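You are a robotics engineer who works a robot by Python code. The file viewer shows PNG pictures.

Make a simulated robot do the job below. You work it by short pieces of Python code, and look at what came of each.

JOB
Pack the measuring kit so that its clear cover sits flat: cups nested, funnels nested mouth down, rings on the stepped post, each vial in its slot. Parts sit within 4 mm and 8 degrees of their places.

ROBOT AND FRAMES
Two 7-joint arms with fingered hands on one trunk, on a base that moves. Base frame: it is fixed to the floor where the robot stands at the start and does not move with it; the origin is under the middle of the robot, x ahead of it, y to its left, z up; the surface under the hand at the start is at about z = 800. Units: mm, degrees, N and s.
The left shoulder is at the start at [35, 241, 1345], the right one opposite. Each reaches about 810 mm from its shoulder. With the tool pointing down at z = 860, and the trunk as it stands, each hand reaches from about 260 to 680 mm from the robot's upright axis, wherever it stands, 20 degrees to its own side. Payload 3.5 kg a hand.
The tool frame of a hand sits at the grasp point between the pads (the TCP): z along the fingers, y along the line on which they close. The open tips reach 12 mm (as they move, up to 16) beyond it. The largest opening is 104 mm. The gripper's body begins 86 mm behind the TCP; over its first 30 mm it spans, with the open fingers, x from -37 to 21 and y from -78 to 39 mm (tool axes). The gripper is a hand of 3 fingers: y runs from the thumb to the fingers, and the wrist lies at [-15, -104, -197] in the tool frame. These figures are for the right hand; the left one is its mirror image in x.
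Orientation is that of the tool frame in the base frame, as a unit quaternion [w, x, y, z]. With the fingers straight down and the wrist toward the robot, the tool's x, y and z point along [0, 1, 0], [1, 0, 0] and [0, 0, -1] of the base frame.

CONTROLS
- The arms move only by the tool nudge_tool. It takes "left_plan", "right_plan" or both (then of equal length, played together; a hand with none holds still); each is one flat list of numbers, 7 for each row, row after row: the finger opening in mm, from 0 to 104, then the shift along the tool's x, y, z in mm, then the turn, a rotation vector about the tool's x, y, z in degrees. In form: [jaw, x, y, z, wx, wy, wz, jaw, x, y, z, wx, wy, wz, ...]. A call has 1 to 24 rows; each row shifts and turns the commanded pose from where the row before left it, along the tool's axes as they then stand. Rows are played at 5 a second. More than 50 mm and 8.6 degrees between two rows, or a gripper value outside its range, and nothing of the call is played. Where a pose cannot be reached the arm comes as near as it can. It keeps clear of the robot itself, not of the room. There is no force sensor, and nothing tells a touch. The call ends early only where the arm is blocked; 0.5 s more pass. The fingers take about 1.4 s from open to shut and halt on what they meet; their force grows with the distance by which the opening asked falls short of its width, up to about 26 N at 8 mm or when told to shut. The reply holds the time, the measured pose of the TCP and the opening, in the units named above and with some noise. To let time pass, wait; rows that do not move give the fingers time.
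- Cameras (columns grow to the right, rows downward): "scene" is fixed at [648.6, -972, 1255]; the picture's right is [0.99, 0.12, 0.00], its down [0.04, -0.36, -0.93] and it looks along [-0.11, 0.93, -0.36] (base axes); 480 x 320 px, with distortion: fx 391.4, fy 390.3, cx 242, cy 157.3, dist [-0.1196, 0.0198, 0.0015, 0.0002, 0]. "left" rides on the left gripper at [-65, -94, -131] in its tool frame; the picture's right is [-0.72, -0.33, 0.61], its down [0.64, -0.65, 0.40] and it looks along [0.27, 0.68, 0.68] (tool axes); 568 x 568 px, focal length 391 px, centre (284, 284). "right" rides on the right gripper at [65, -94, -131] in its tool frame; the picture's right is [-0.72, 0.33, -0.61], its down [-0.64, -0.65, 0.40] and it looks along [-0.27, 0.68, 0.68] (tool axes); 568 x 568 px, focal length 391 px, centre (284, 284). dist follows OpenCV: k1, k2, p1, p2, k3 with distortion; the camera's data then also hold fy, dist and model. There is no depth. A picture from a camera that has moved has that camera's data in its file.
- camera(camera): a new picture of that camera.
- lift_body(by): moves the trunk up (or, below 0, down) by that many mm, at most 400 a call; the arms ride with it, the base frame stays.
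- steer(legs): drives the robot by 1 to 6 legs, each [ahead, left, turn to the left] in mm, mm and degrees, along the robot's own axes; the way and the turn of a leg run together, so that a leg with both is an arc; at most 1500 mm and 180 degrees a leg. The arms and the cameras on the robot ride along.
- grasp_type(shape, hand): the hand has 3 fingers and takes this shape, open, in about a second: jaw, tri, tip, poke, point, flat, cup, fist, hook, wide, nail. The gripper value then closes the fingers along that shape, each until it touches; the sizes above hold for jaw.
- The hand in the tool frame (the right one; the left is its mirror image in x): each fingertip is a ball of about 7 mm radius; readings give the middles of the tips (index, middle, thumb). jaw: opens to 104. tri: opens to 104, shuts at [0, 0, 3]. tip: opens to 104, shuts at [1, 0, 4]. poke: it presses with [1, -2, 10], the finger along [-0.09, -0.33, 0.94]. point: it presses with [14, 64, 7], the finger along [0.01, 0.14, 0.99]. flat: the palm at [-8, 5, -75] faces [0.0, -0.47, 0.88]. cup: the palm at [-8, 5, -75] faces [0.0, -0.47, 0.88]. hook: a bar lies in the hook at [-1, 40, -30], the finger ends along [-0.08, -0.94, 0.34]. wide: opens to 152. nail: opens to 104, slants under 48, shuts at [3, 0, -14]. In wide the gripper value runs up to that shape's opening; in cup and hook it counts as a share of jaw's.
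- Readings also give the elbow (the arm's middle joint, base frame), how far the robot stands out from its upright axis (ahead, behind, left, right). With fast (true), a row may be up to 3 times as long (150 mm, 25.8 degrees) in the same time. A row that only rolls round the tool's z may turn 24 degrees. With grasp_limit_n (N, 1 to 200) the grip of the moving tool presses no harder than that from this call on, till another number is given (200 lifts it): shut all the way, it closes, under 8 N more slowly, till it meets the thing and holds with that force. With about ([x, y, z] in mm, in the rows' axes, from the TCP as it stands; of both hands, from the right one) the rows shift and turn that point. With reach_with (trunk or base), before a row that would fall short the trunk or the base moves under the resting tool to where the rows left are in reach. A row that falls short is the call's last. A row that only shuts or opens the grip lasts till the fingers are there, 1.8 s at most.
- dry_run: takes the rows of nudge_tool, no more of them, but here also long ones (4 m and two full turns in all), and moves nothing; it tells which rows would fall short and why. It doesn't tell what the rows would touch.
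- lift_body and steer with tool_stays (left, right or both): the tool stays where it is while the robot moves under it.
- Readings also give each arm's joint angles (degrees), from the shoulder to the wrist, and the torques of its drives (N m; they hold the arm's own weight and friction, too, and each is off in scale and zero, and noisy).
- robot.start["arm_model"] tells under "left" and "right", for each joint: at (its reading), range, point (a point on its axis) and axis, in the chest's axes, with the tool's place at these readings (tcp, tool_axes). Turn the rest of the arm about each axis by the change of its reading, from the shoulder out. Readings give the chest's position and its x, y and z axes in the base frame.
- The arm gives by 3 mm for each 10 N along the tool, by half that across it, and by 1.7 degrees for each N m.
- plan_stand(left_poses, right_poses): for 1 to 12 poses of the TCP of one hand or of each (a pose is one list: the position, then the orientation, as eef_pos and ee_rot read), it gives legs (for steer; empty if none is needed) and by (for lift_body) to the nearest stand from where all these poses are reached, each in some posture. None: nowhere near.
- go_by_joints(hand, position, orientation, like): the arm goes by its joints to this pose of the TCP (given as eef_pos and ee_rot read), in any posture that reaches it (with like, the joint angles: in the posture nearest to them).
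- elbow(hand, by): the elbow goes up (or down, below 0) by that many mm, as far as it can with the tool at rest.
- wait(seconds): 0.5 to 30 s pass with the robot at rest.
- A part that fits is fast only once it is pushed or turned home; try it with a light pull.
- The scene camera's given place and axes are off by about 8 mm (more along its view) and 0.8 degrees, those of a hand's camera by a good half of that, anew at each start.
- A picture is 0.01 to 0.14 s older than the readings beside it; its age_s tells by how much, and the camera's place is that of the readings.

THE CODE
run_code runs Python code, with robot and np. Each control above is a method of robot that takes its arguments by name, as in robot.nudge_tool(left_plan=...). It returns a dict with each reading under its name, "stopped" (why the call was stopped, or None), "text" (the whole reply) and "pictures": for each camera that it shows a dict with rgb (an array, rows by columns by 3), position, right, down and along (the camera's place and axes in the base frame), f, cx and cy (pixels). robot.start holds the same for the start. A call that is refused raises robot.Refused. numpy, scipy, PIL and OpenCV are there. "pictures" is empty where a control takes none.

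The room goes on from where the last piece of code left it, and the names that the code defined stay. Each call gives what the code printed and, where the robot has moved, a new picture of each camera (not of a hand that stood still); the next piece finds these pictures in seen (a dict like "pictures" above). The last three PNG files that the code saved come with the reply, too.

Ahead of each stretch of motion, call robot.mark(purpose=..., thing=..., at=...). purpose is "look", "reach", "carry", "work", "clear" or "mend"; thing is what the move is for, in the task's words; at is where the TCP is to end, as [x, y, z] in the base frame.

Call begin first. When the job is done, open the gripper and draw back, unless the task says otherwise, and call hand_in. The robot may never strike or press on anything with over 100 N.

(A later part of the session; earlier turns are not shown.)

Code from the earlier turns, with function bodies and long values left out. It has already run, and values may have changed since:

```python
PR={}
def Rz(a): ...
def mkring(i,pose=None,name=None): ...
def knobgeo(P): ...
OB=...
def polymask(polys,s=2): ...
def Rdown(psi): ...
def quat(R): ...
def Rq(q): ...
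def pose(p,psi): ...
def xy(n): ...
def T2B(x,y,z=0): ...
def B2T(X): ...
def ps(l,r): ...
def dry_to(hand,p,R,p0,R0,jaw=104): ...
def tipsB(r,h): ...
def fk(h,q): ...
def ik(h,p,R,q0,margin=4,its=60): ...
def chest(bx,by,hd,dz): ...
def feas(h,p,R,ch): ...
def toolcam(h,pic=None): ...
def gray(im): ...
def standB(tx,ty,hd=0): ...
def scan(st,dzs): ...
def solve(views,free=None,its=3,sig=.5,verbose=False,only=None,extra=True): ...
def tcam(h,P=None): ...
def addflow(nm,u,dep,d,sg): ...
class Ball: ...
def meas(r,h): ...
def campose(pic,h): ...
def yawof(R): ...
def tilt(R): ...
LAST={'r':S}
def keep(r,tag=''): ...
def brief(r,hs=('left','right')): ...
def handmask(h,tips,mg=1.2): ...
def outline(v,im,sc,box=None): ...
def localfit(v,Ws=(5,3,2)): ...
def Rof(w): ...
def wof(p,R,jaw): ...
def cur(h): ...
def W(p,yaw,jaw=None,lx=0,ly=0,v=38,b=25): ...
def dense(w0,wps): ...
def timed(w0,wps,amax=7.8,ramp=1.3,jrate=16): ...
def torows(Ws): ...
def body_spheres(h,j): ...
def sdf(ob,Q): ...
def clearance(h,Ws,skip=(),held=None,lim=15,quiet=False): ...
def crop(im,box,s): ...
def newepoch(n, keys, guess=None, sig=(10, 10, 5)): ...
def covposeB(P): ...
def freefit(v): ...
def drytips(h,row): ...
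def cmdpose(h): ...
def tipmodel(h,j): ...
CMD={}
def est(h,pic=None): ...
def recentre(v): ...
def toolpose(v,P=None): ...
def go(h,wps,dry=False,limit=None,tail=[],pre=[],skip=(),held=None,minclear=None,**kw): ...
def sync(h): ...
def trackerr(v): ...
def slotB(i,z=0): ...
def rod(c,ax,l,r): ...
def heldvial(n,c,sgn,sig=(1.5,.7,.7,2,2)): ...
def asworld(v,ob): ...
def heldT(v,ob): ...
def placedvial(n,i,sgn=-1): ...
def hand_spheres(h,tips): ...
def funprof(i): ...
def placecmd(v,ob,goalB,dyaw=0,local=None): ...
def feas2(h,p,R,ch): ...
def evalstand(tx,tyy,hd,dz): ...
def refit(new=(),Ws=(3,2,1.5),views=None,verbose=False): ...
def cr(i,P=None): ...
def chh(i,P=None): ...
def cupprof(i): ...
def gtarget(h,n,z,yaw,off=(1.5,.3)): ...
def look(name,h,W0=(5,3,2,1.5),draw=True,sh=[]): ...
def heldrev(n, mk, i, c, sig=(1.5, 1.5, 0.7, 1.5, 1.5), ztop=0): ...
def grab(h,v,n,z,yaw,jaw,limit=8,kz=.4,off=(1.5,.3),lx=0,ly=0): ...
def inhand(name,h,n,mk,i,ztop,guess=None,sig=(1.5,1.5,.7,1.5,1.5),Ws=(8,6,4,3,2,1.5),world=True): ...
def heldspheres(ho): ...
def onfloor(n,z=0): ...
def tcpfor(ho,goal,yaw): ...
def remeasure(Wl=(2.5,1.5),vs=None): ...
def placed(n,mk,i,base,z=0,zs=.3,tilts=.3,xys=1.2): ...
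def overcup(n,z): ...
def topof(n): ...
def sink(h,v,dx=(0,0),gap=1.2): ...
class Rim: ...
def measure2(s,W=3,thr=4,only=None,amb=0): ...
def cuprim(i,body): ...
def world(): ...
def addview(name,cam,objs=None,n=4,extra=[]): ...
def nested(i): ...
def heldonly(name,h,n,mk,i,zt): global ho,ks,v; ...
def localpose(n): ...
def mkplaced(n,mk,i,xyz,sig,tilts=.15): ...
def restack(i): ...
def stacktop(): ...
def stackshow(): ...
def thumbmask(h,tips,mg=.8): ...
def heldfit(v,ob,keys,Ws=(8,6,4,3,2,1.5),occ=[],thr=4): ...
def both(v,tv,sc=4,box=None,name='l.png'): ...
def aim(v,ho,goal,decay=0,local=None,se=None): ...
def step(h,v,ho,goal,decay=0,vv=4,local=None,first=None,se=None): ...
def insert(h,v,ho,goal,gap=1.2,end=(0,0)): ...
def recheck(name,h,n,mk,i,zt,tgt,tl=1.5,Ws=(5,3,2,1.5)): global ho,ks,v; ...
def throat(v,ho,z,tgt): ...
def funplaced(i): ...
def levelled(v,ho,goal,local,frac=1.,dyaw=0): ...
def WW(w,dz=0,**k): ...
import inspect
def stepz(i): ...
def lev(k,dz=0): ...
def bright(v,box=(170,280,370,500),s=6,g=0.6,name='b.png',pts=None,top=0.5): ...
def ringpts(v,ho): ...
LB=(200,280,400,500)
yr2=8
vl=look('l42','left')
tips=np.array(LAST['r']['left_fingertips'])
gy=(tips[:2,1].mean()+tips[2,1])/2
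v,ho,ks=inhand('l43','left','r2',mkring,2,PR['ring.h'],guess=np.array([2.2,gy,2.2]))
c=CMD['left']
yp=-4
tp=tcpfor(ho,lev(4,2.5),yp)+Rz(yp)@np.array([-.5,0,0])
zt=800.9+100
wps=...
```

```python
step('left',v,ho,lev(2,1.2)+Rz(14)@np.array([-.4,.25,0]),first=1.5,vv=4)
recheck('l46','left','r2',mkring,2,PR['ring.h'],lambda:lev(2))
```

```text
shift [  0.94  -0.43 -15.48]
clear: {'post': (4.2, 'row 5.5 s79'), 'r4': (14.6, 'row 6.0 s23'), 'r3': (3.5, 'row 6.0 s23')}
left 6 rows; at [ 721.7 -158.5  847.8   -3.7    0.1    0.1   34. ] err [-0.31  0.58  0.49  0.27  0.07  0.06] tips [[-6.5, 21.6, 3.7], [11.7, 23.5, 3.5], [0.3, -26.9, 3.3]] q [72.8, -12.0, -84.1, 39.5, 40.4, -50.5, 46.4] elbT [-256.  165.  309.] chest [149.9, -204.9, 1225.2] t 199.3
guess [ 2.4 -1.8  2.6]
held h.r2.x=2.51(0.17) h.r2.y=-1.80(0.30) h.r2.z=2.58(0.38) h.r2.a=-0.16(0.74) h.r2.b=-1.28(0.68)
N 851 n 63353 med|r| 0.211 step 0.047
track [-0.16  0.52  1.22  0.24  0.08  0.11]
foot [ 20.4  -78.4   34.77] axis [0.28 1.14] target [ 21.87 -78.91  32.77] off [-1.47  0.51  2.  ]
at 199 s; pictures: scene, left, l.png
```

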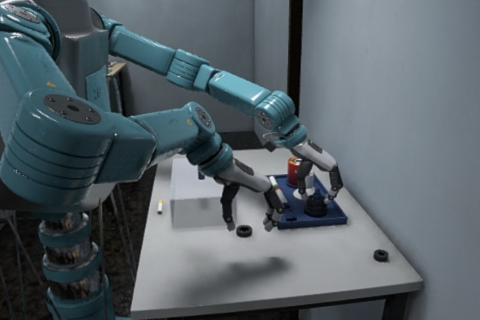

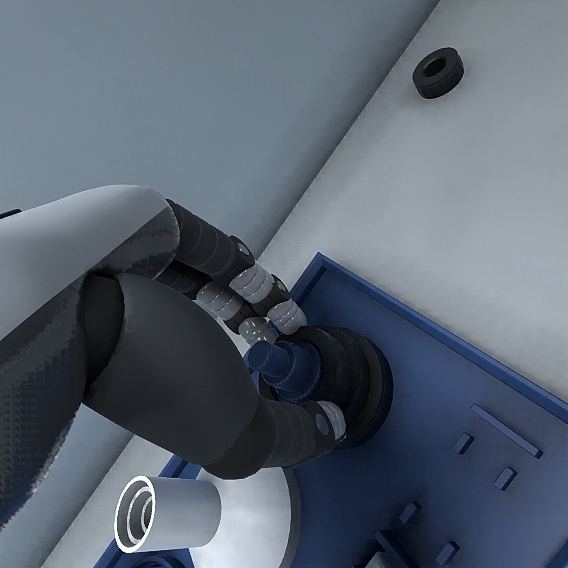

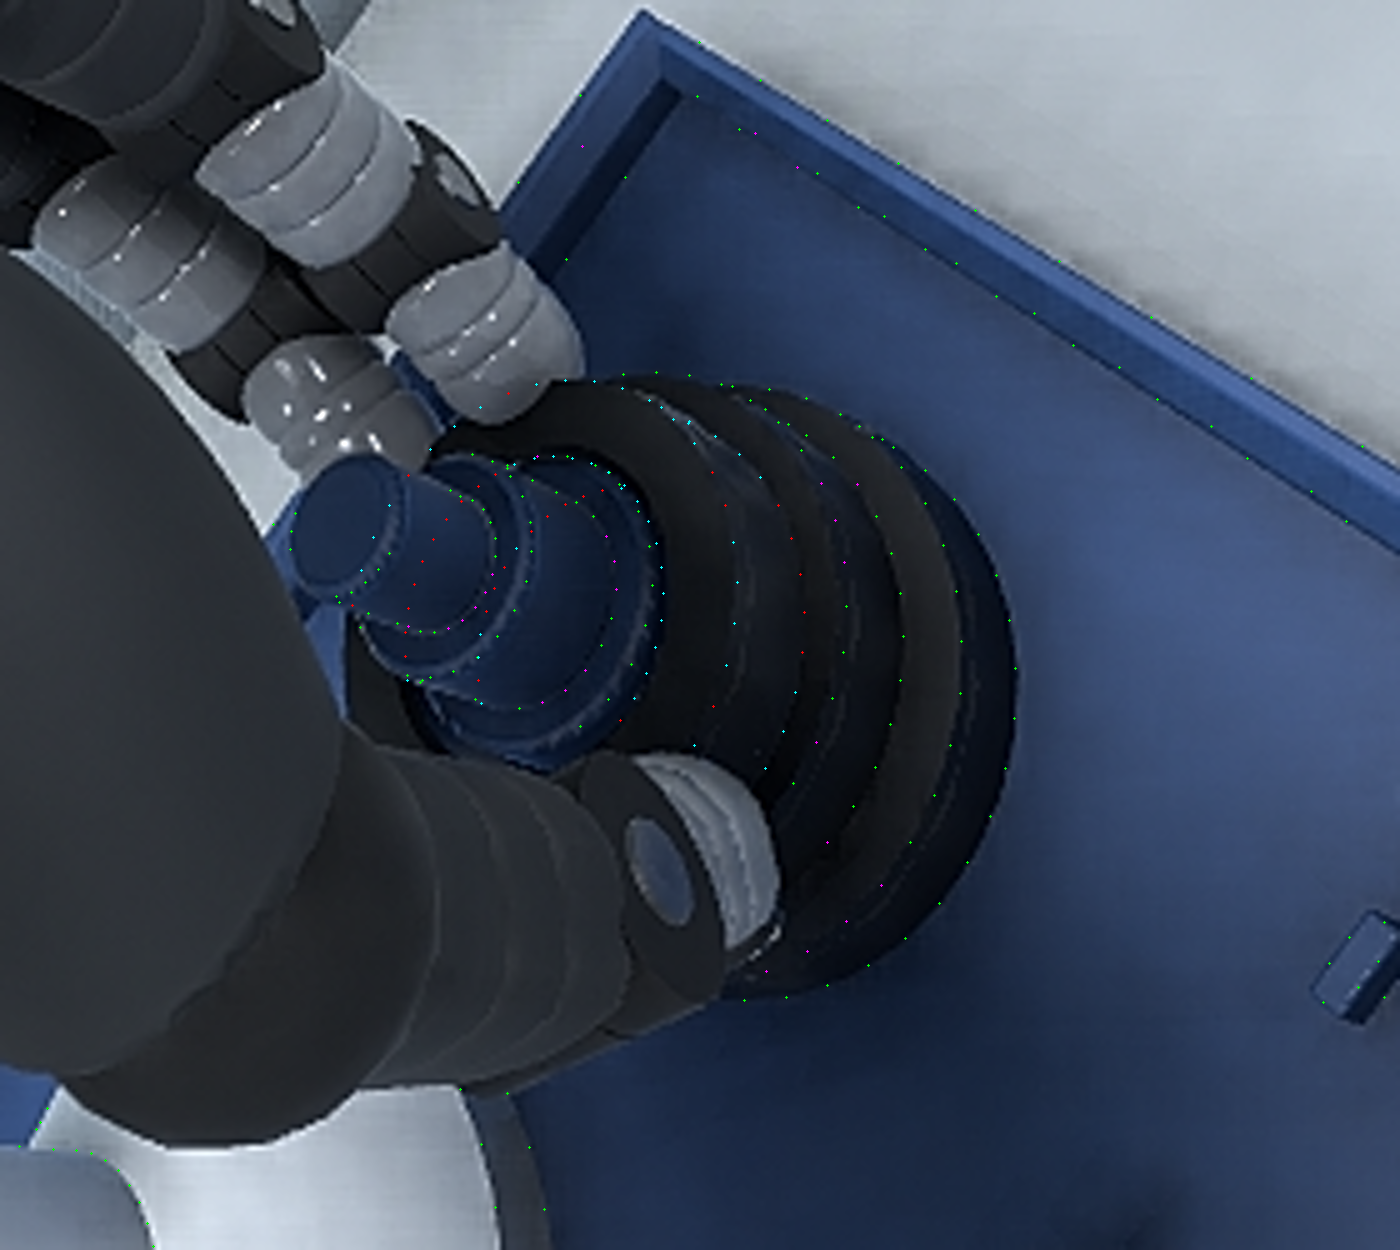

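```python
c=CMD['left']
robot.mark(purpose="clear",thing="ring",at=[float(c[0]),float(c[1]),float(c[2])+55])
go('left',[],tail=[54])
ob=mkplaced('r2',mkring,2,(PR['post.x'],PR['post.y'],2*PR['post.dh']),(1.5,1),tilts=.5)
v=look('l47','left',draw=False)
print({k:round(float(PR[k]),2) for k in PR if k.startswith(ob.tag)})
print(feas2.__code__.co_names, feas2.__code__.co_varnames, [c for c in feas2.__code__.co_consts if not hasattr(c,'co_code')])
print(B2T(np.array([108,-215,800.])))
print({k:LAST['r'][k] for k in LAST['r'] if k not in ('pictures','text')})
print(B2T(np.r_[xy('r0'),801]),B2T(np.r_[xy('vy'),801]))
```

```text
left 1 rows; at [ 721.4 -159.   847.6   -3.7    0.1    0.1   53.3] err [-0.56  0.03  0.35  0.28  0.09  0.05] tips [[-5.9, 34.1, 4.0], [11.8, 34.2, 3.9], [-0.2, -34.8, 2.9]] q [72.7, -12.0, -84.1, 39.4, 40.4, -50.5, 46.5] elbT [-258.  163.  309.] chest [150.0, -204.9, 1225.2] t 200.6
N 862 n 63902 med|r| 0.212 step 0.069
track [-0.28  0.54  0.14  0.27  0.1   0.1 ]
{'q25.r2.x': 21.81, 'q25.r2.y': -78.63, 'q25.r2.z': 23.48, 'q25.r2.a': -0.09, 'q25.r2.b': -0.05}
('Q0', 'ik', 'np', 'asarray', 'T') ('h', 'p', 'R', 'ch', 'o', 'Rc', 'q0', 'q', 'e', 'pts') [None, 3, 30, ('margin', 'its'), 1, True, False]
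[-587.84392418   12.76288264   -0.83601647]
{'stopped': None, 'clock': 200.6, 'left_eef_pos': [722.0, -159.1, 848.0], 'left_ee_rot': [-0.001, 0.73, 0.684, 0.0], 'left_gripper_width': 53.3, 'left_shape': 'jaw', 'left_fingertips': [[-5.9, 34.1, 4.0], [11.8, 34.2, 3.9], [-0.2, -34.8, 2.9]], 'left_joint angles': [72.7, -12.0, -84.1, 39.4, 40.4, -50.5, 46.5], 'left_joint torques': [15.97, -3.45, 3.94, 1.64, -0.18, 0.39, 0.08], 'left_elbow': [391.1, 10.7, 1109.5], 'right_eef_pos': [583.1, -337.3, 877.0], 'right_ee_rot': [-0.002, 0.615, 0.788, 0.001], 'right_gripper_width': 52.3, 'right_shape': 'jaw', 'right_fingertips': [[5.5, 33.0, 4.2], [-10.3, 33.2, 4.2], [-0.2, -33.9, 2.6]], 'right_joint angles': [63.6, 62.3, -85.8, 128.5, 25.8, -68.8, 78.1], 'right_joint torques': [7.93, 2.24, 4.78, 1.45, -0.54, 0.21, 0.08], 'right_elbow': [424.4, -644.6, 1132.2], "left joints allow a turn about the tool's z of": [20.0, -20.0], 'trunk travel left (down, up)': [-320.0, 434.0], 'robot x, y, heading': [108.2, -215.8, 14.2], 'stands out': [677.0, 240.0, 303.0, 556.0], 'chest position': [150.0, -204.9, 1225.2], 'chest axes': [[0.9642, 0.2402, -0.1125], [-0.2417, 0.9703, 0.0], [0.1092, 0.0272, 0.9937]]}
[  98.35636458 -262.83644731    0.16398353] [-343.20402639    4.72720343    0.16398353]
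at 201 s; pictures: scene, left
```

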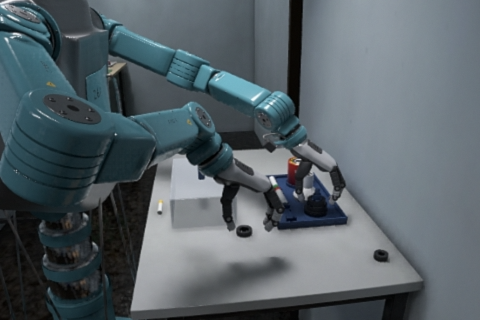

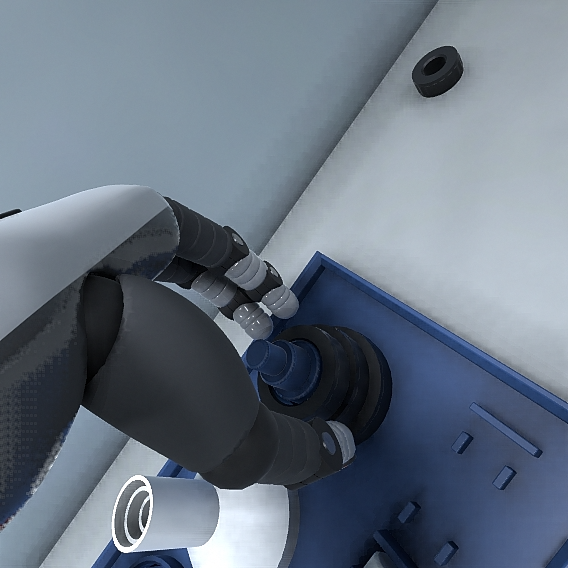

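```python
print(chest(*standB(-587.8,12.8,0.2),-120))
def F(h,p,yaw,dz,tx=-587.8,lx=0,ly=0):
    R=Rof(np.array([*p,yaw+14,lx,ly,0]))
    r=feas2(h,np.array(p),R,chest(*standB(tx,12.8,0.2),dz))
    return r
print(F('right',T2B(98.4,-262.8,12),-60,-200))
for dz in (-120,-150,-180,-210):
    print('dz',dz)
    def s(r): 
        return ('ok q4=%d q6=%d'%(r[1][3],r[1][5])) if (r[0] if isinstance(r,(tuple,list)) else r) else 'NO'
    try:
        print(' r0',[(y,s(F('right',T2B(98.4,-262.8,12),y,dz))) for y in (-50,-60,-70)])
        print(' r0hi',[(y,s(F('right',T2B(98.4,-262.8,45),y,dz))) for y in (-50,-60,-70)])
        print(' vy',[(z,s(F('right',T2B(-343,4.7,z),1,dz))) for z in (12,40,70)])
        print(' cov',[(z,s(F('left',T2B(-239,29,z),0,dz))) for z in (88,115,185)])
        print(' covtray',[(z,s(F('left',T2B(0,0,z),0,dz))) for z in (98,185)])
    except Exception as e: print(e); break
```

```text
(array([ 145.26420689, -205.52031398, 1225.8       ]), array([[ 0.96351539, -0.24560711,  0.10637309],
       [ 0.24412388,  0.96936946,  0.02695153],
       [-0.10973431,  0.        ,  0.99396096]]))
True
dz -120
 r0 [(-50, 'NO'), (-60, 'NO'), (-70, 'NO')]
'bool' object is not subscriptable
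at 201 s; pictures: none, as the robot has not moved
```

```python
for dz in (-120,-150,-170,-190,-220):
    print('dz',dz, np.round(B2T(chest(*standB(-587.8,12.8,0.2),dz)[0])))
    s=lambda r:int(r)
    print(' r0',[(y,s(F('right',T2B(98.4,-262.8,12),y,dz))) for y in (-40,-50,-60,-70)],' hi',[(y,s(F('right',T2B(98.4,-262.8,45),y,dz))) for y in (-50,-60,-70)])
    print(' vy',[(z,s(F('right',T2B(-343,4.7,z),1,dz))) for z in (12,40,70)],' cov',[(z,s(F('left',T2B(-239,29,z),0,dz))) for z in (88,115,185)],' covtray',[(z,s(F('left',T2B(0,0,z),0,dz))) for z in (98,185)])
    print(' aside',[(z,s(F('left',T2B(-130,200,z),0,dz))) for z in (115,185)],' post',[(z,s(F('right',T2B(22,-79,z),0,dz))) for z in (70,100)], 'slot',s(F('right',T2B(-45,-81,24),0,dz)))
```

```text
dz -120 [-549.   13.  425.]
 r0 [(-40, 1), (-50, 0), (-60, 0), (-70, 0)]  hi [(-50, 1), (-60, 0), (-70, 0)]
 vy [(12, 1), (40, 1), (70, 1)]  cov [(88, 1), (115, 1), (185, 1)]  covtray [(98, 1), (185, 1)]
 aside [(115, 1), (185, 1)]  post [(70, 1), (100, 1)] slot 1
dz -150 [-544.   13.  395.]
 r0 [(-40, 1), (-50, 1), (-60, 0), (-70, 0)]  hi [(-50, 1), (-60, 1), (-70, 0)]
 vy [(12, 1), (40, 1), (70, 1)]  cov [(88, 1), (115, 1), (185, 1)]  covtray [(98, 1), (185, 1)]
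 aside [(115, 1), (185, 1)]  post [(70, 1), (100, 1)] slot 1
dz -170 [-540.   13.  375.]
 r0 [(-40, 1), (-50, 1), (-60, 1), (-70, 0)]  hi [(-50, 1), (-60, 1), (-70, 0)]
 vy [(12, 1), (40, 1), (70, 1)]  cov [(88, 1), (115, 1), (185, 1)]  covtray [(98, 1), (185, 1)]
 aside [(115, 1), (185, 1)]  post [(70, 1), (100, 1)] slot 1
dz -190 [-536.   13.  355.]
 r0 [(-40, 1), (-50, 1), (-60, 1), (-70, 0)]  hi [(-50, 1), (-60, 1), (-70, 1)]
 vy [(12, 1), (40, 1), (70, 0)]  cov [(88, 1), (115, 1), (185, 1)]  covtray [(98, 1), (185, 1)]
 aside [(115, 1), (185, 1)]  post [(70, 1), (100, 1)] slot 1
dz -220 [-530.   13.  325.]
 r0 [(-40, 1), (-50, 1), (-60, 1), (-70, 1)]  hi [(-50, 1), (-60, 1), (-70, 1)]
 vy [(12, 1), (40, 0), (70, 0)]  cov [(88, 1), (115, 1), (185, 1)]  covtray [(98, 1), (185, 1)]
 aside [(115, 1), (185, 1)]  post [(70, 1), (100, 1)] slot 1
at 201 s; pictures: none, as the robot has not moved
```

```python
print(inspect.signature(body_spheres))
S=np.array(body_spheres('right',42)) if len(inspect.signature(body_spheres).parameters)>=2 else None
print(S.shape)
for yaw in (-30,-40,-50,-60,-70):
    out=[]
    for lx,ly in ((0,0),):
        w=np.array([*T2B(98.4,-262.8,12.2),yaw+14,lx,ly,42]); R=Rof(w)
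        X=w[:3]+S[:,:3]@R.T
        XT=np.array([B2T(x) for x in X]); ex=XT[:,0]+S[:,3]; i=ex.argmax()
        out.append((round(ex[i],1),i,S[i].round(0)))
    print(yaw,out)
print(S[[0,2,7,12,23,24,30,47,48,60,79]].round(0)); print(S[80:].round(0))
print([k for k in PR if 'wall' in k or 'table' in k],[PR[k] for k in PR if 'wall' in k or 'table' in k])
```

```text
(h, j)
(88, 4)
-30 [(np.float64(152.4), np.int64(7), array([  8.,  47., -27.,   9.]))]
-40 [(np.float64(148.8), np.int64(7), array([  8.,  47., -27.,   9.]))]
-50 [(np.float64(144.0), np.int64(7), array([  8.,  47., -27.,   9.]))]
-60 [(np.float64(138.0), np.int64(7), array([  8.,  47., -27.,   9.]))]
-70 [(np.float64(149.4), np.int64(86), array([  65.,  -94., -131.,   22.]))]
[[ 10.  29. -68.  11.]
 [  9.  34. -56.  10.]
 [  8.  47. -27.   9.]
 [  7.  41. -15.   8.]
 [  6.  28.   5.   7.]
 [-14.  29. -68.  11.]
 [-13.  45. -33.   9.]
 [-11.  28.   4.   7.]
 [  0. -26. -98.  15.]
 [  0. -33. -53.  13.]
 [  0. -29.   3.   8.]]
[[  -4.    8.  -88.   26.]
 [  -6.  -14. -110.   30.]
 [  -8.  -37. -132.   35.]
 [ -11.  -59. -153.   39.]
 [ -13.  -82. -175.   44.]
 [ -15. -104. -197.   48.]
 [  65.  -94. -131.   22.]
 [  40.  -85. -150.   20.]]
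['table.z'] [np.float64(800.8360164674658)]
at 201 s; pictures: none, as the robot has not moved
```

```python
print({k:round(float(PR[k]),2) for k in PR if k.startswith('cov') or k.startswith('knob')})
kb=OB['knob']; print(type(kb),[a for a in dir(kb) if not a.startswith('_')])
hc=np.array([PR['covB.x'],PR['covB.y'],PR['table.z']])
ycov=PR['covB.yaw']
tk=hc+Rdown(ycov)@np.array([-2.5,1,0])+np.array([0,0,86])
c=CMD['left']
wps=[W(c[:3]+[0,0,52],-4,54,v=26,b=14),W(T2B(-80,-10,125),4,46,v=40,b=40),W(tk+[0,0,42],ycov,40,v=36)]
go('left',wps,dry=True)
```

```text
{'cov.x': 433.4, 'cov.y': -86.48, 'cov.yaw': 13.55, 'cov.hx': 72.99, 'cov.hy': 122.98, 'cov.h': 72.21, 'cov.kx': 7.85, 'cov.ky': 34.82, 'cov.kh': 26.22, 'covB.x': 442.59, 'covB.y': -114.67, 'covB.yaw': 14.18}
<class 'Poly'> ['bound', 'geo', 'inside', 'name', 'pose', 'samples', 'solid', 'w']
clear: {'post': (13.5, 'row 0.0 s79'), 'r3': (7.6, 'row 0.0 s23'), 'r2': (6.0, 'row 0.0 s79')}
DRY 11 every row is in reach
at 201 s; pictures: scene
```

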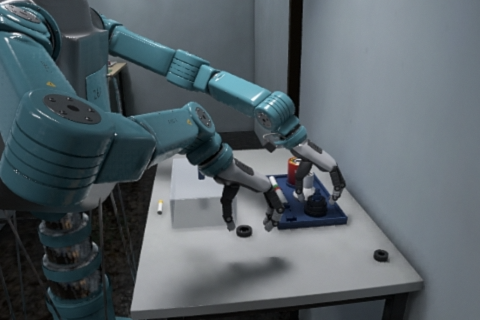

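```python
robot.mark(purpose="reach",thing="cover",at=[float(a) for a in tk])
go('left',wps)
vl=look('l48','left')
c=CMD['right']
for yr1 in (8,14):
    tr1=gtarget('right','r1',12.0,yr1,off=(2,-1.5))
    wps=[W(tr1+[3,-12,40],yr1,52,v=26,b=20),W(tr1+[0,0,24],yr1,52,v=18)]
    go('right',wps+[W(tr1,yr1,50,v=10)],dry=True,skip=('r1',))
```

```text
clear: {'post': (13.5, 'row 0.0 s79'), 'r3': (7.6, 'row 0.0 s23'), 'r2': (6.0, 'row 0.0 s79')}
left 11 rows; at [ 443.2 -115.9  931.8   13.8   -0.    -0.3   40.9] err [-0.97  0.99  2.93 -0.35 -0.03 -0.29] tips [[-5.8, 27.2, 4.8], [11.3, 28.0, 3.7], [0.8, -27.9, 3.3]] q [72.1, 15.6, -92.5, 131.1, 30.0, -110.9, 104.5] elbT [-256.  309.  295.] chest [150.1, -205.0, 1225.6] t 203.2
N 868 n 64961 med|r| 0.212 step 0.066
track [-1.09  1.2   2.41 -0.33 -0.09 -0.29]
clear: {'table': (0.4, 'row 8.0 s23')}
DRY 8 every row is in reach
clear: {'table': (0.4, 'row 8.0 s23')}
DRY 8 every row is in reach
at 203 s; pictures: scene, left, l.png
```

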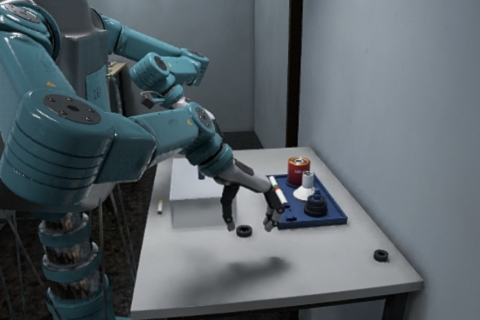

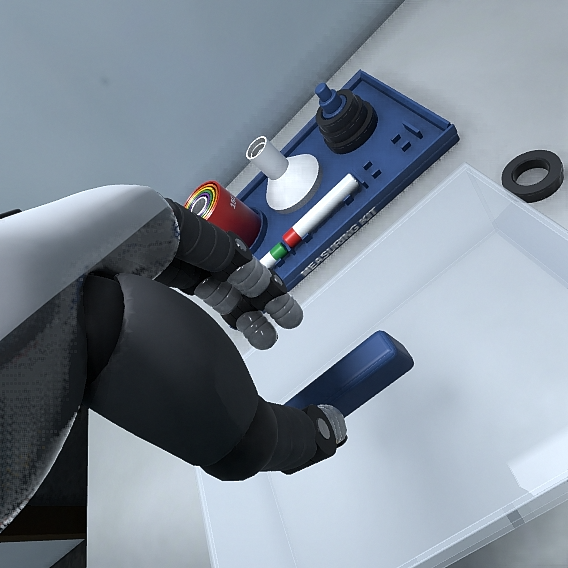

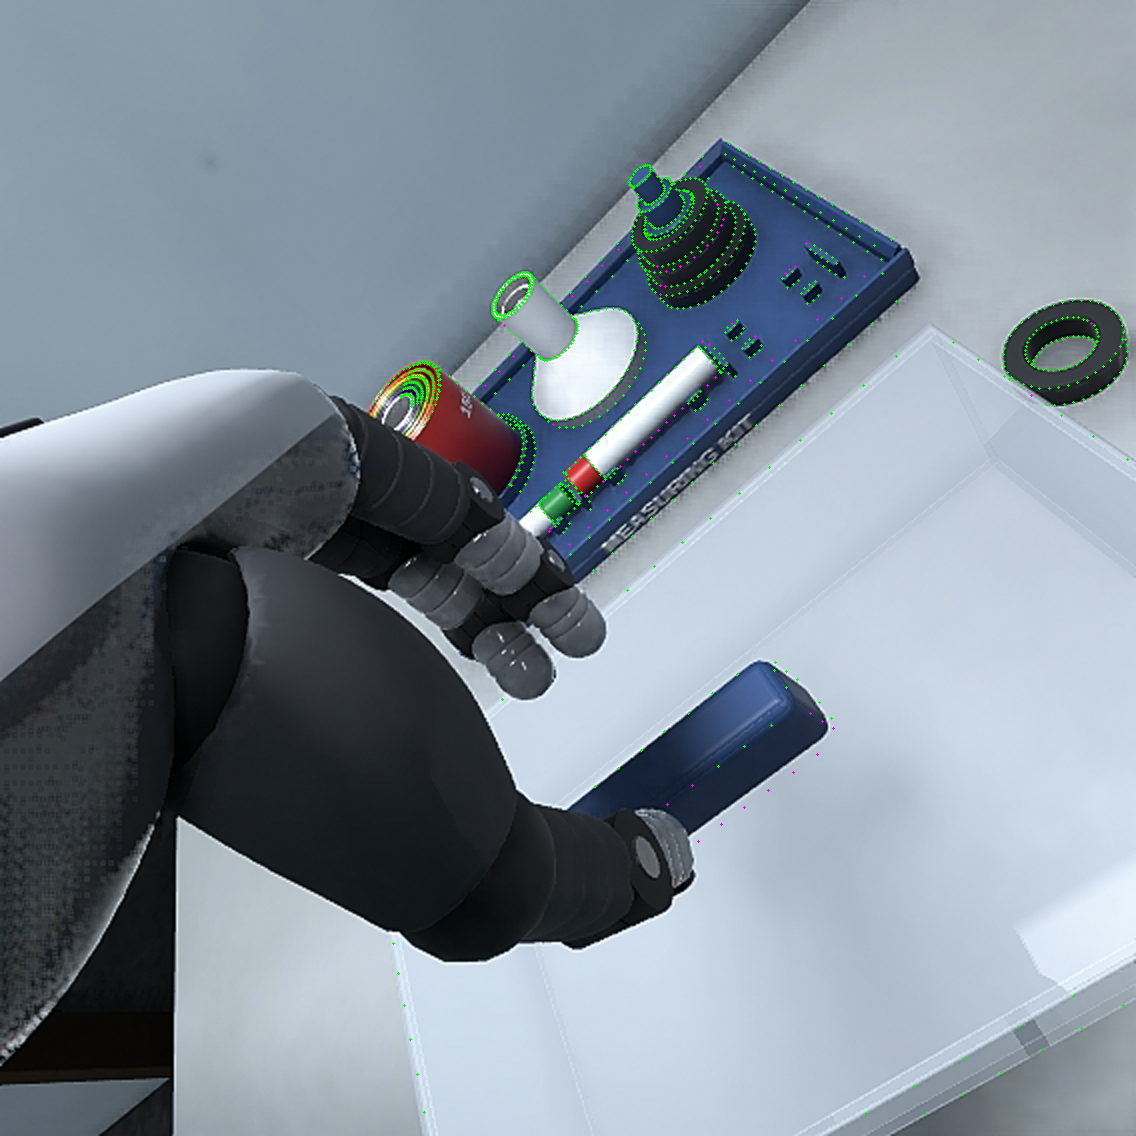

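```python
yr1=12
tr1=gtarget('right','r1',12.0,yr1,off=(2,-1.5))
robot.mark(purpose="reach",thing="ring",at=[float(a) for a in tr1])
go('right',[W(tr1+[3,-12,40],yr1,52,v=26,b=20),W(tr1+[0,0,24],yr1,52,v=18)])
vr_=look('r50','right')
print(xy('r1'),PR['r1.r'],PR['r1.ri'])
```

```text
clear: {}
right 6 rows; at [ 564.3 -248.8  838.1   11.9    0.2   -0.    52.3] err [ 0.16 -0.61  1.3  -0.07  0.21 -0.01] tips [[5.5, 33.0, 4.2], [-10.3, 33.2, 4.2], [-0.2, -33.9, 2.6]] q [59.5, 42.3, -88.0, 120.5, 17.9, -80.5, 86.6] elbT [-332. -404.  278.] chest [150.1, -203.0, 1225.7] t 205.0
N 874 n 65641 med|r| 0.213 step 0.067
track [-0.12 -0.15  0.93  0.12  0.26 -0.06]
[ 563.04544957 -250.42675667] 17.27067208346736 10.454809937615188
at 205 s; pictures: scene, right, r.png
```

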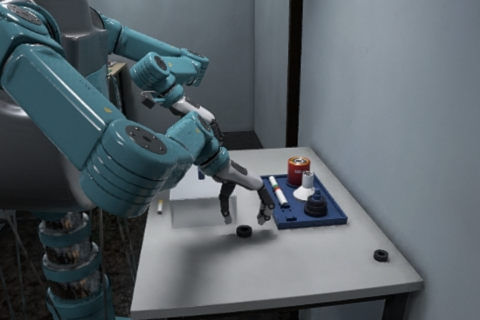

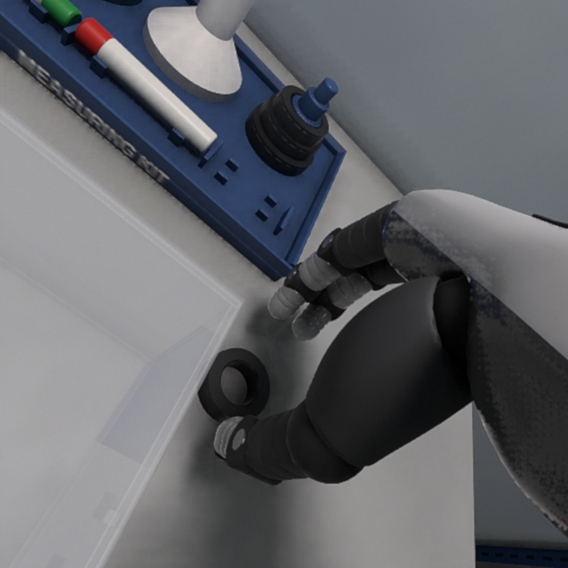

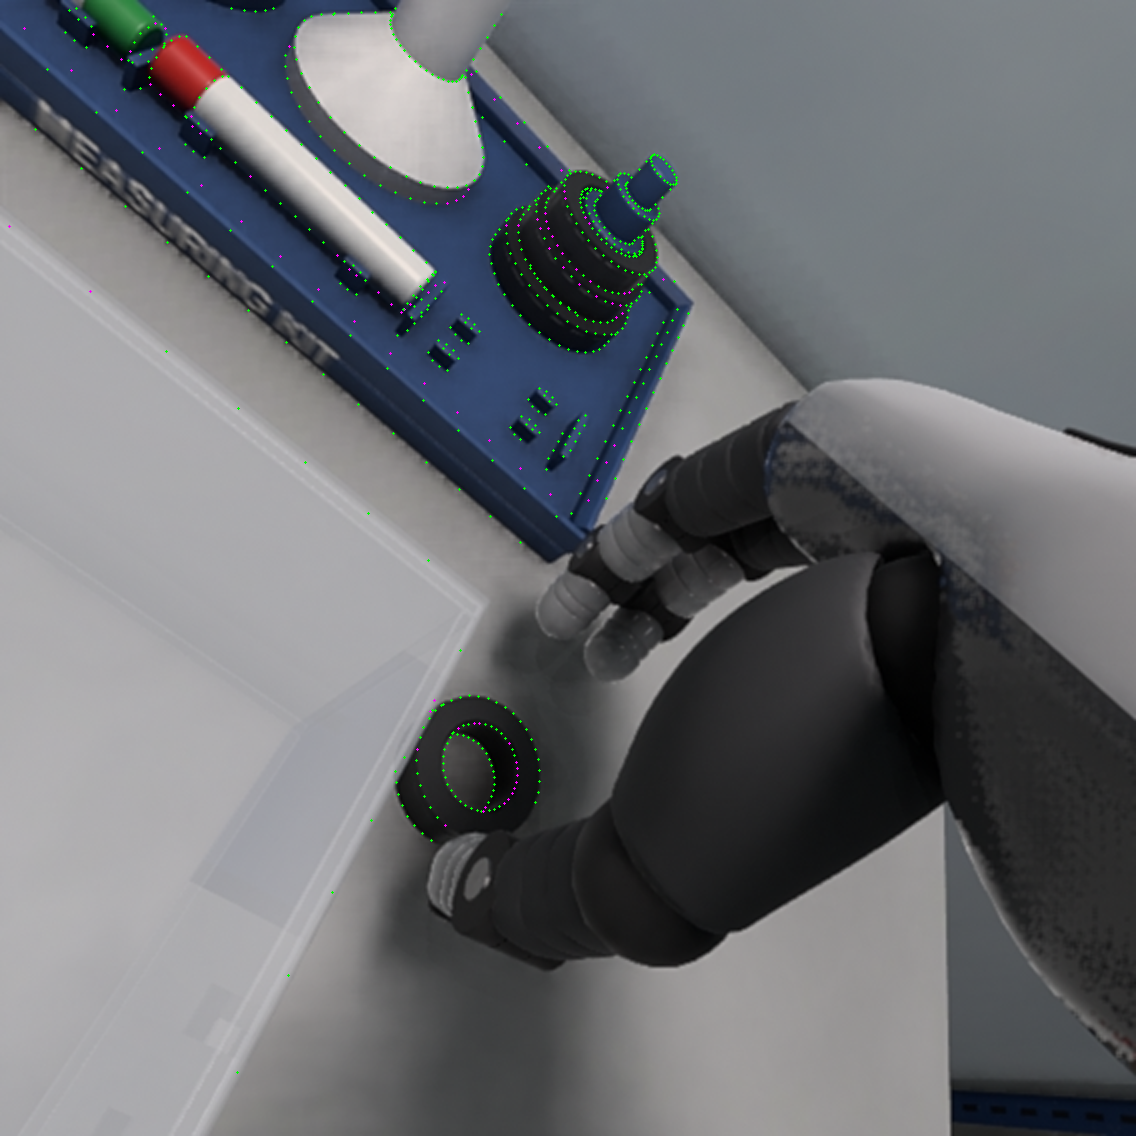

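```python
grab('right',vr_,'r1',11.9,yr1,50,off=(2,-1.5),kz=0.7)
OB.pop('r1',None)
tips=np.array(LAST['r']['right_fingertips']); gy=(tips[:2,1].mean()+tips[2,1])/2
v,ho,ks=inhand('r51','right','r1',mkring,1,PR['ring.h'],guess=np.array([-2,gy,2.0]))
```

```text
clear: {'table': (-0.4, 'row 3.0 s23')}
right 5 rows; at [ 563.7 -248.4  813.    11.9    0.3   -0.1   30. ] err [-0.44 -0.33  0.94 -0.15  0.25 -0.07] tips [[6.2, 21.5, 2.9], [-10.4, 19.7, 4.5], [1.1, -22.4, 2.0]] q [58.1, 41.3, -90.3, 117.0, 15.1, -77.4, 88.2] elbT [-331. -409.  270.] chest [150.1, -203.0, 1225.5] t 207.5
guess [-2.  -0.9  2. ]
held h.r1.x=-2.91(0.30) h.r1.y=0.06(0.47) h.r1.z=1.87(0.62) h.r1.a=-1.35(0.75) h.r1.b=1.04(0.93)
N 880 n 66138 med|r| 0.213 step 0.067
track [-0.09 -0.24  0.67 -0.17  0.29 -0.02]
at 208 s; pictures: scene, right, r.png
```

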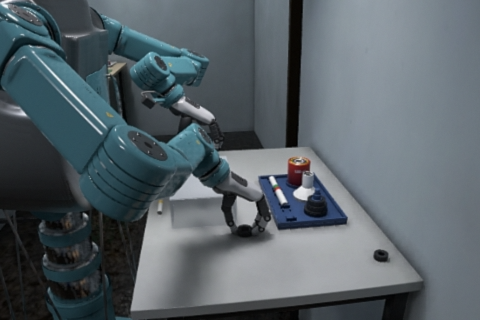

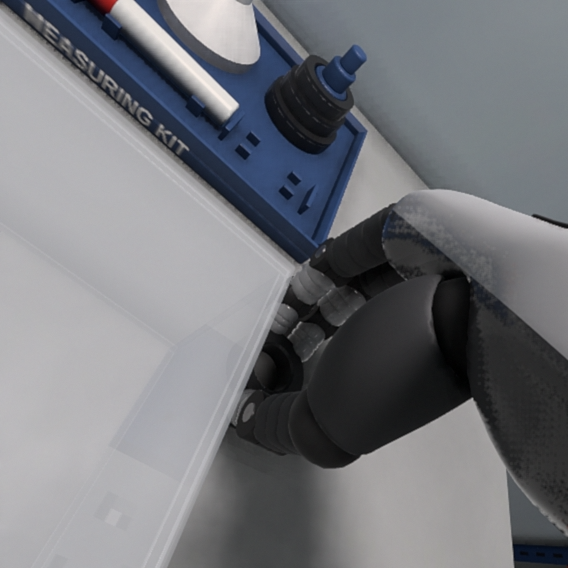

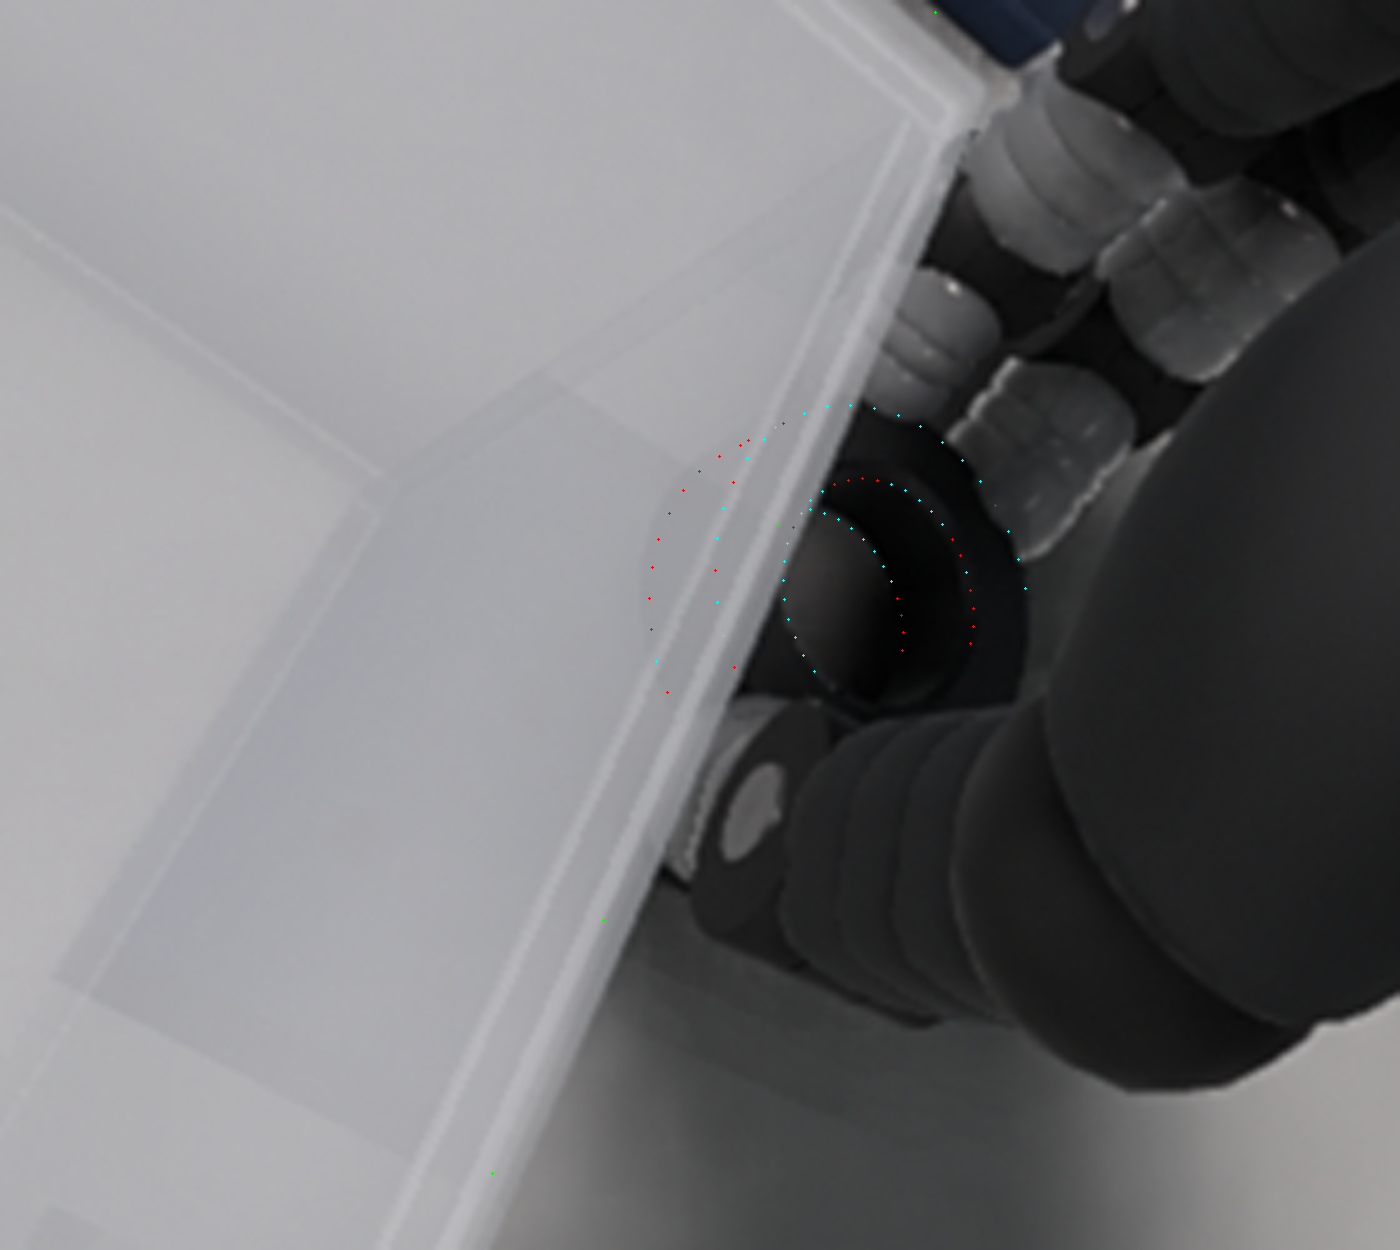

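```python
c=CMD['right']; yp=20
for k,val in zip(ks,(-2.5,-0.4,1.9,0,0)): PR[k]=val
tp=tcpfor(ho,lev(5,4),yp)
wps=[W(c[:3]+[0,0,22],yr1,v=16,b=14),W(T2B(-80,-115,88),yp,v=34,b=35),W(tp+[0,0,12],yp,v=30,b=8),W(tp,yp,v=10)]
robot.mark(purpose="carry",thing="ring",at=[float(tp[0]),float(tp[1]),float(tp[2])-27])
go('right',wps,held=heldspheres(ho))
recheck('r52','right','r1',mkring,1,PR['ring.h'],lambda:lev(4))
RB=(170,280,370,500)
bright(v,box=RB,pts=ringpts(v,ho))
```

```text
clear: {'post': (6.2, 'row 10.0 s131'), 'table': (-1.0, 'row 0.0 s120')}
right 10 rows; at [ 719.9 -154.1  887.2   19.9    0.    -0.2   27.6] err [-1.43 -0.28  1.75 -0.07  0.04 -0.17] tips [[6.1, 21.0, 3.6], [-11.4, 18.6, 4.0], [0.4, -23.4, 3.3]] q [74.8, 22.9, -83.3, 80.1, 39.0, -63.3, 60.0] elbT [-254. -316.  318.] chest [149.3, -202.5, 1225.0] t 209.8
guess [-2.5 -0.4  1.9]
held h.r1.x=-1.76(0.18) h.r1.y=-0.42(0.31) h.r1.z=1.91(0.38) h.r1.a=-0.95(0.81) h.r1.b=0.46(0.84)
N 886 n 66814 med|r| 0.213 step 0.046
track [-1.6   0.58  1.5  -0.01  0.01 -0.15]
foot [ 20.52 -77.15  73.76] axis [-0.9  -0.41] target [ 21.86 -78.91  56.45] off [-1.34  1.76 17.31]
at 210 s; pictures: scene, right, r.png, b.png
```

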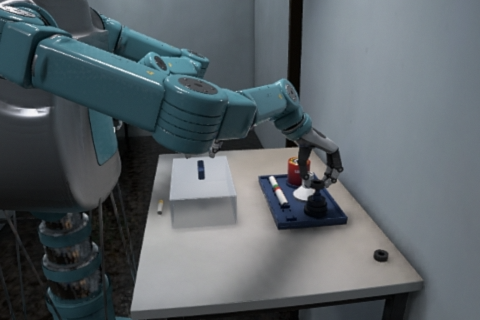

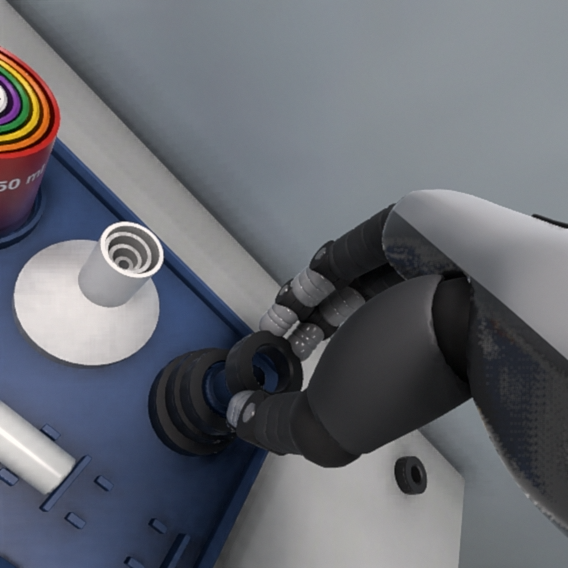

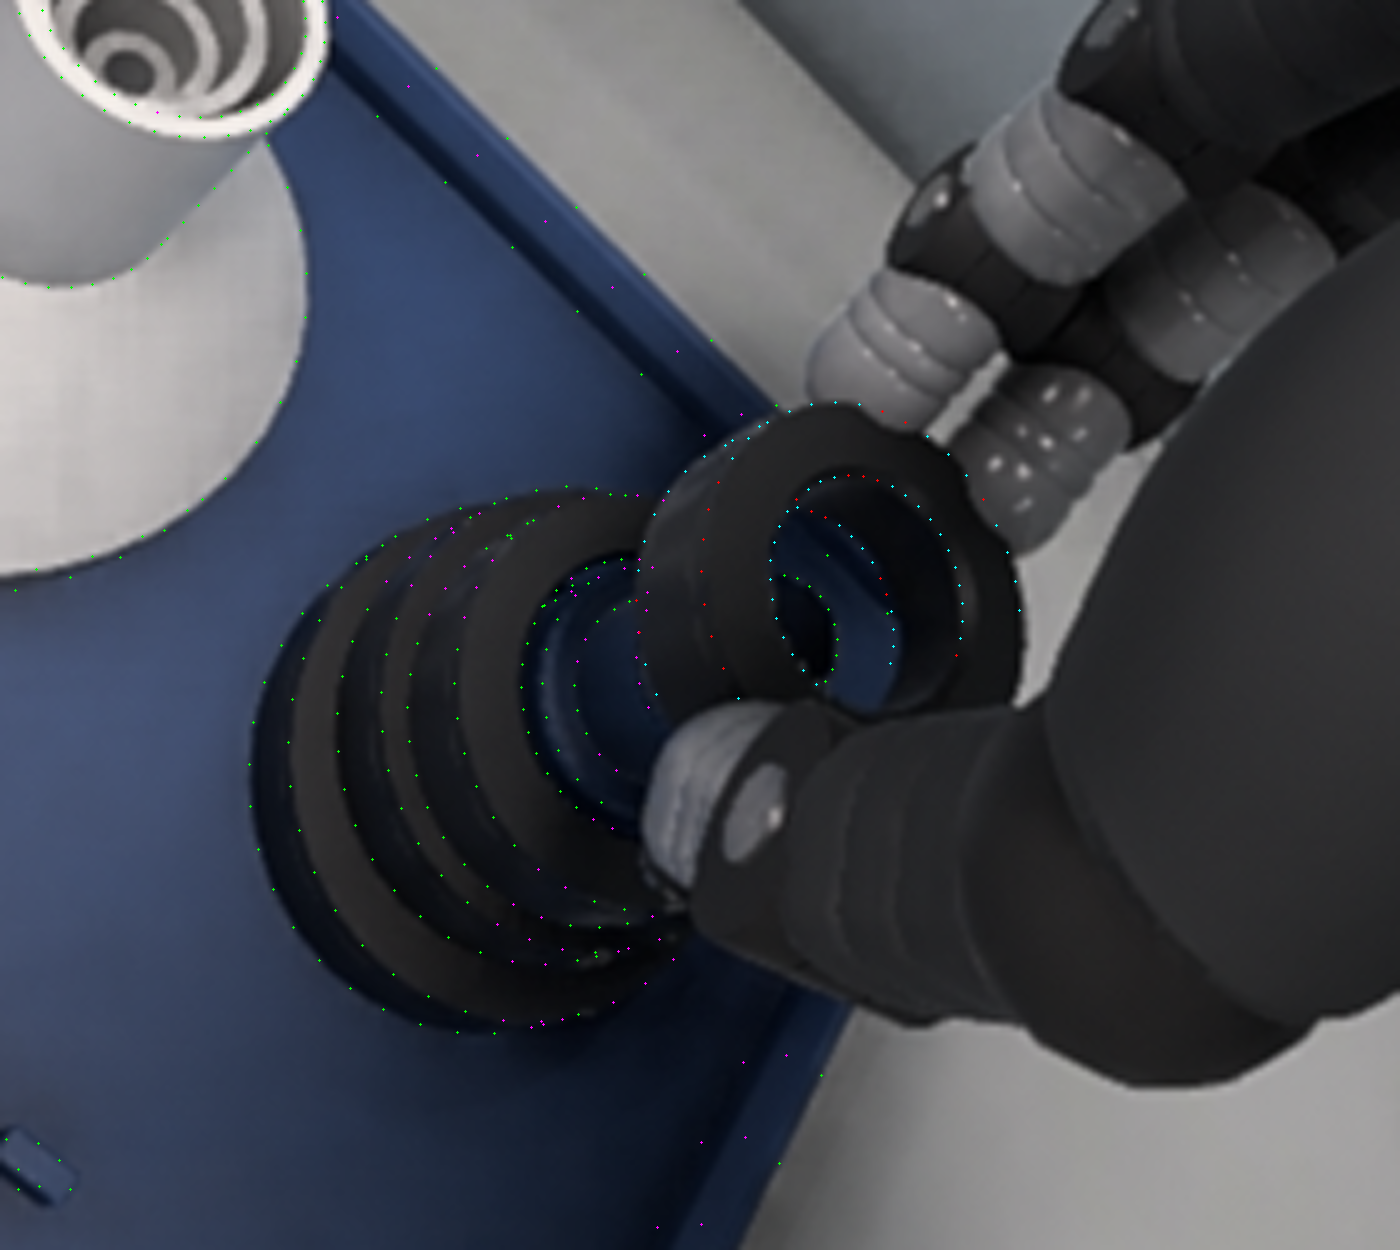

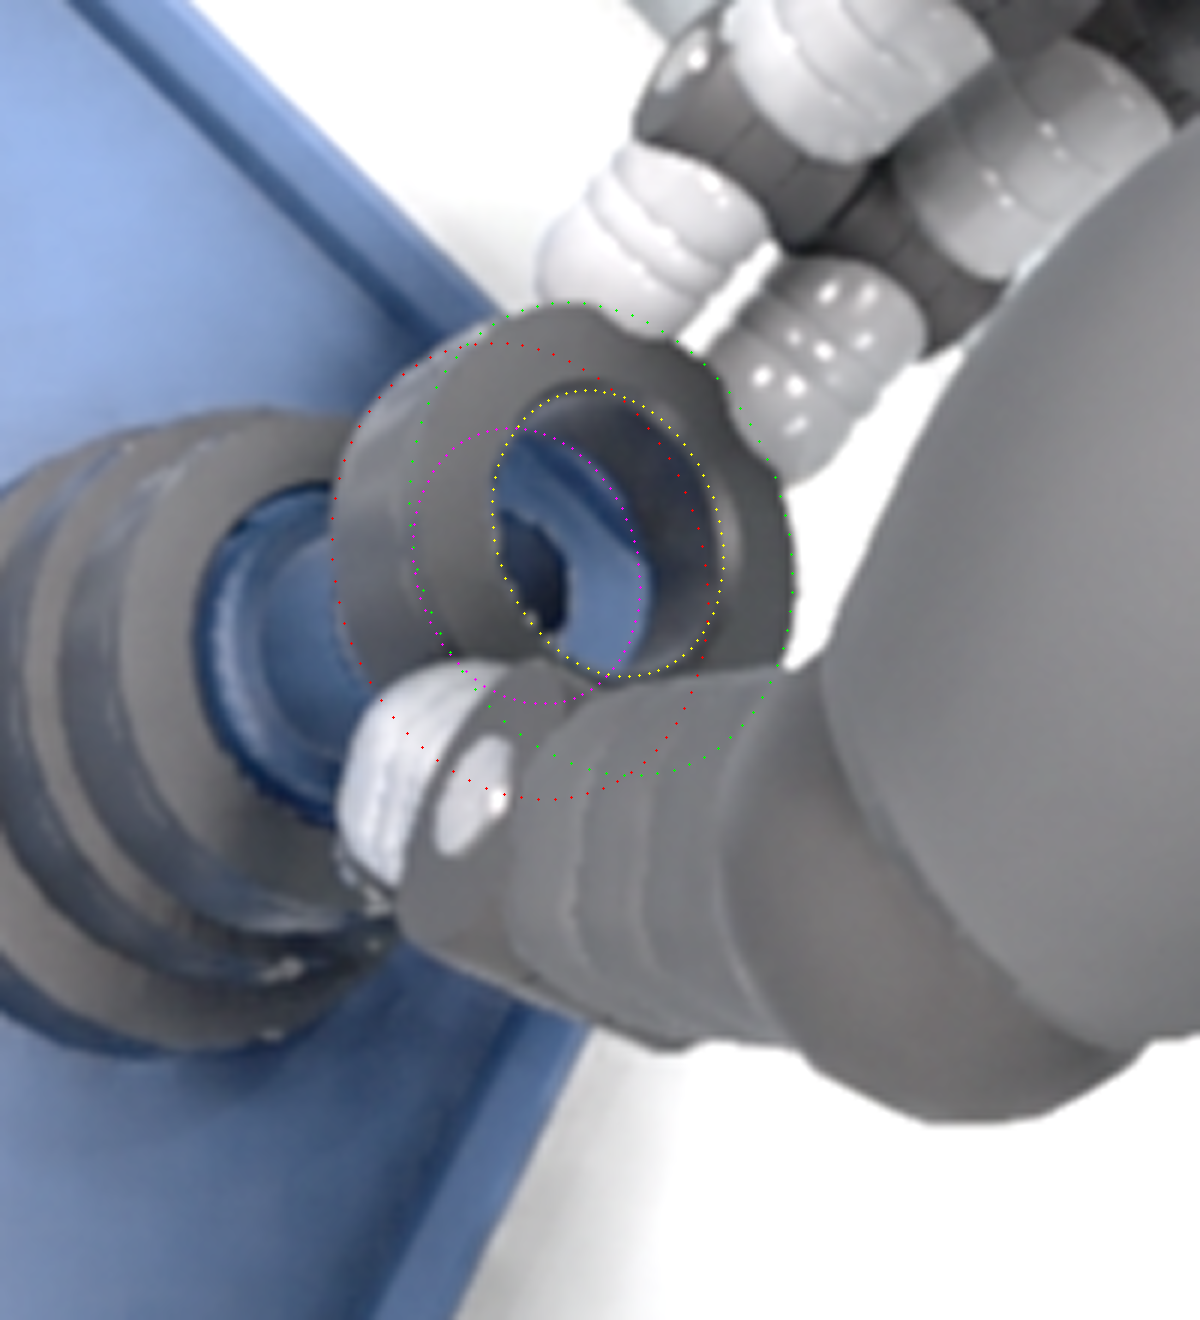

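```python
step('right',v,ho,lev(4,3),first=1.5,vv=4.5,decay=0.2)
recheck('r53','right','r1',mkring,1,PR['ring.h'],lambda:lev(4))
bright(v,box=RB,pts=ringpts(v,ho))
```

```text
shift [  1.4   -1.27 -14.31]
clear: {'post': (7.2, 'row 5.5 s79'), 'r2': (14.5, 'row 6.0 s23')}
right 6 rows; at [ 722.  -156.4  870.    19.9   -0.    -0.2   27.6] err [-0.68 -1.33 -1.06 -0.09 -0.03 -0.18] tips [[6.1, 21.0, 3.6], [-11.4, 18.6, 4.0], [0.4, -23.4, 3.3]] q [73.2, 22.7, -83.6, 78.4, 37.7, -61.2, 59.9] elbT [-259. -317.  311.] chest [149.3, -202.5, 1225.0] t 211.3
guess [-1.8 -0.4  1.9]
held h.r1.x=-1.44(0.18) h.r1.y=-0.26(0.30) h.r1.z=1.93(0.37) h.r1.a=0.80(0.83) h.r1.b=-0.48(0.85)
N 892 n 67465 med|r| 0.212 step 0.046
track [-0.98 -1.1  -0.41 -0.02 -0.11 -0.19]
foot [ 21.62 -80.37  57.53] axis [0.62 0.74] target [ 21.86 -78.91  56.47] off [-0.24 -1.46  1.06]
at 211 s; pictures: scene, right, r.png, b.png
```

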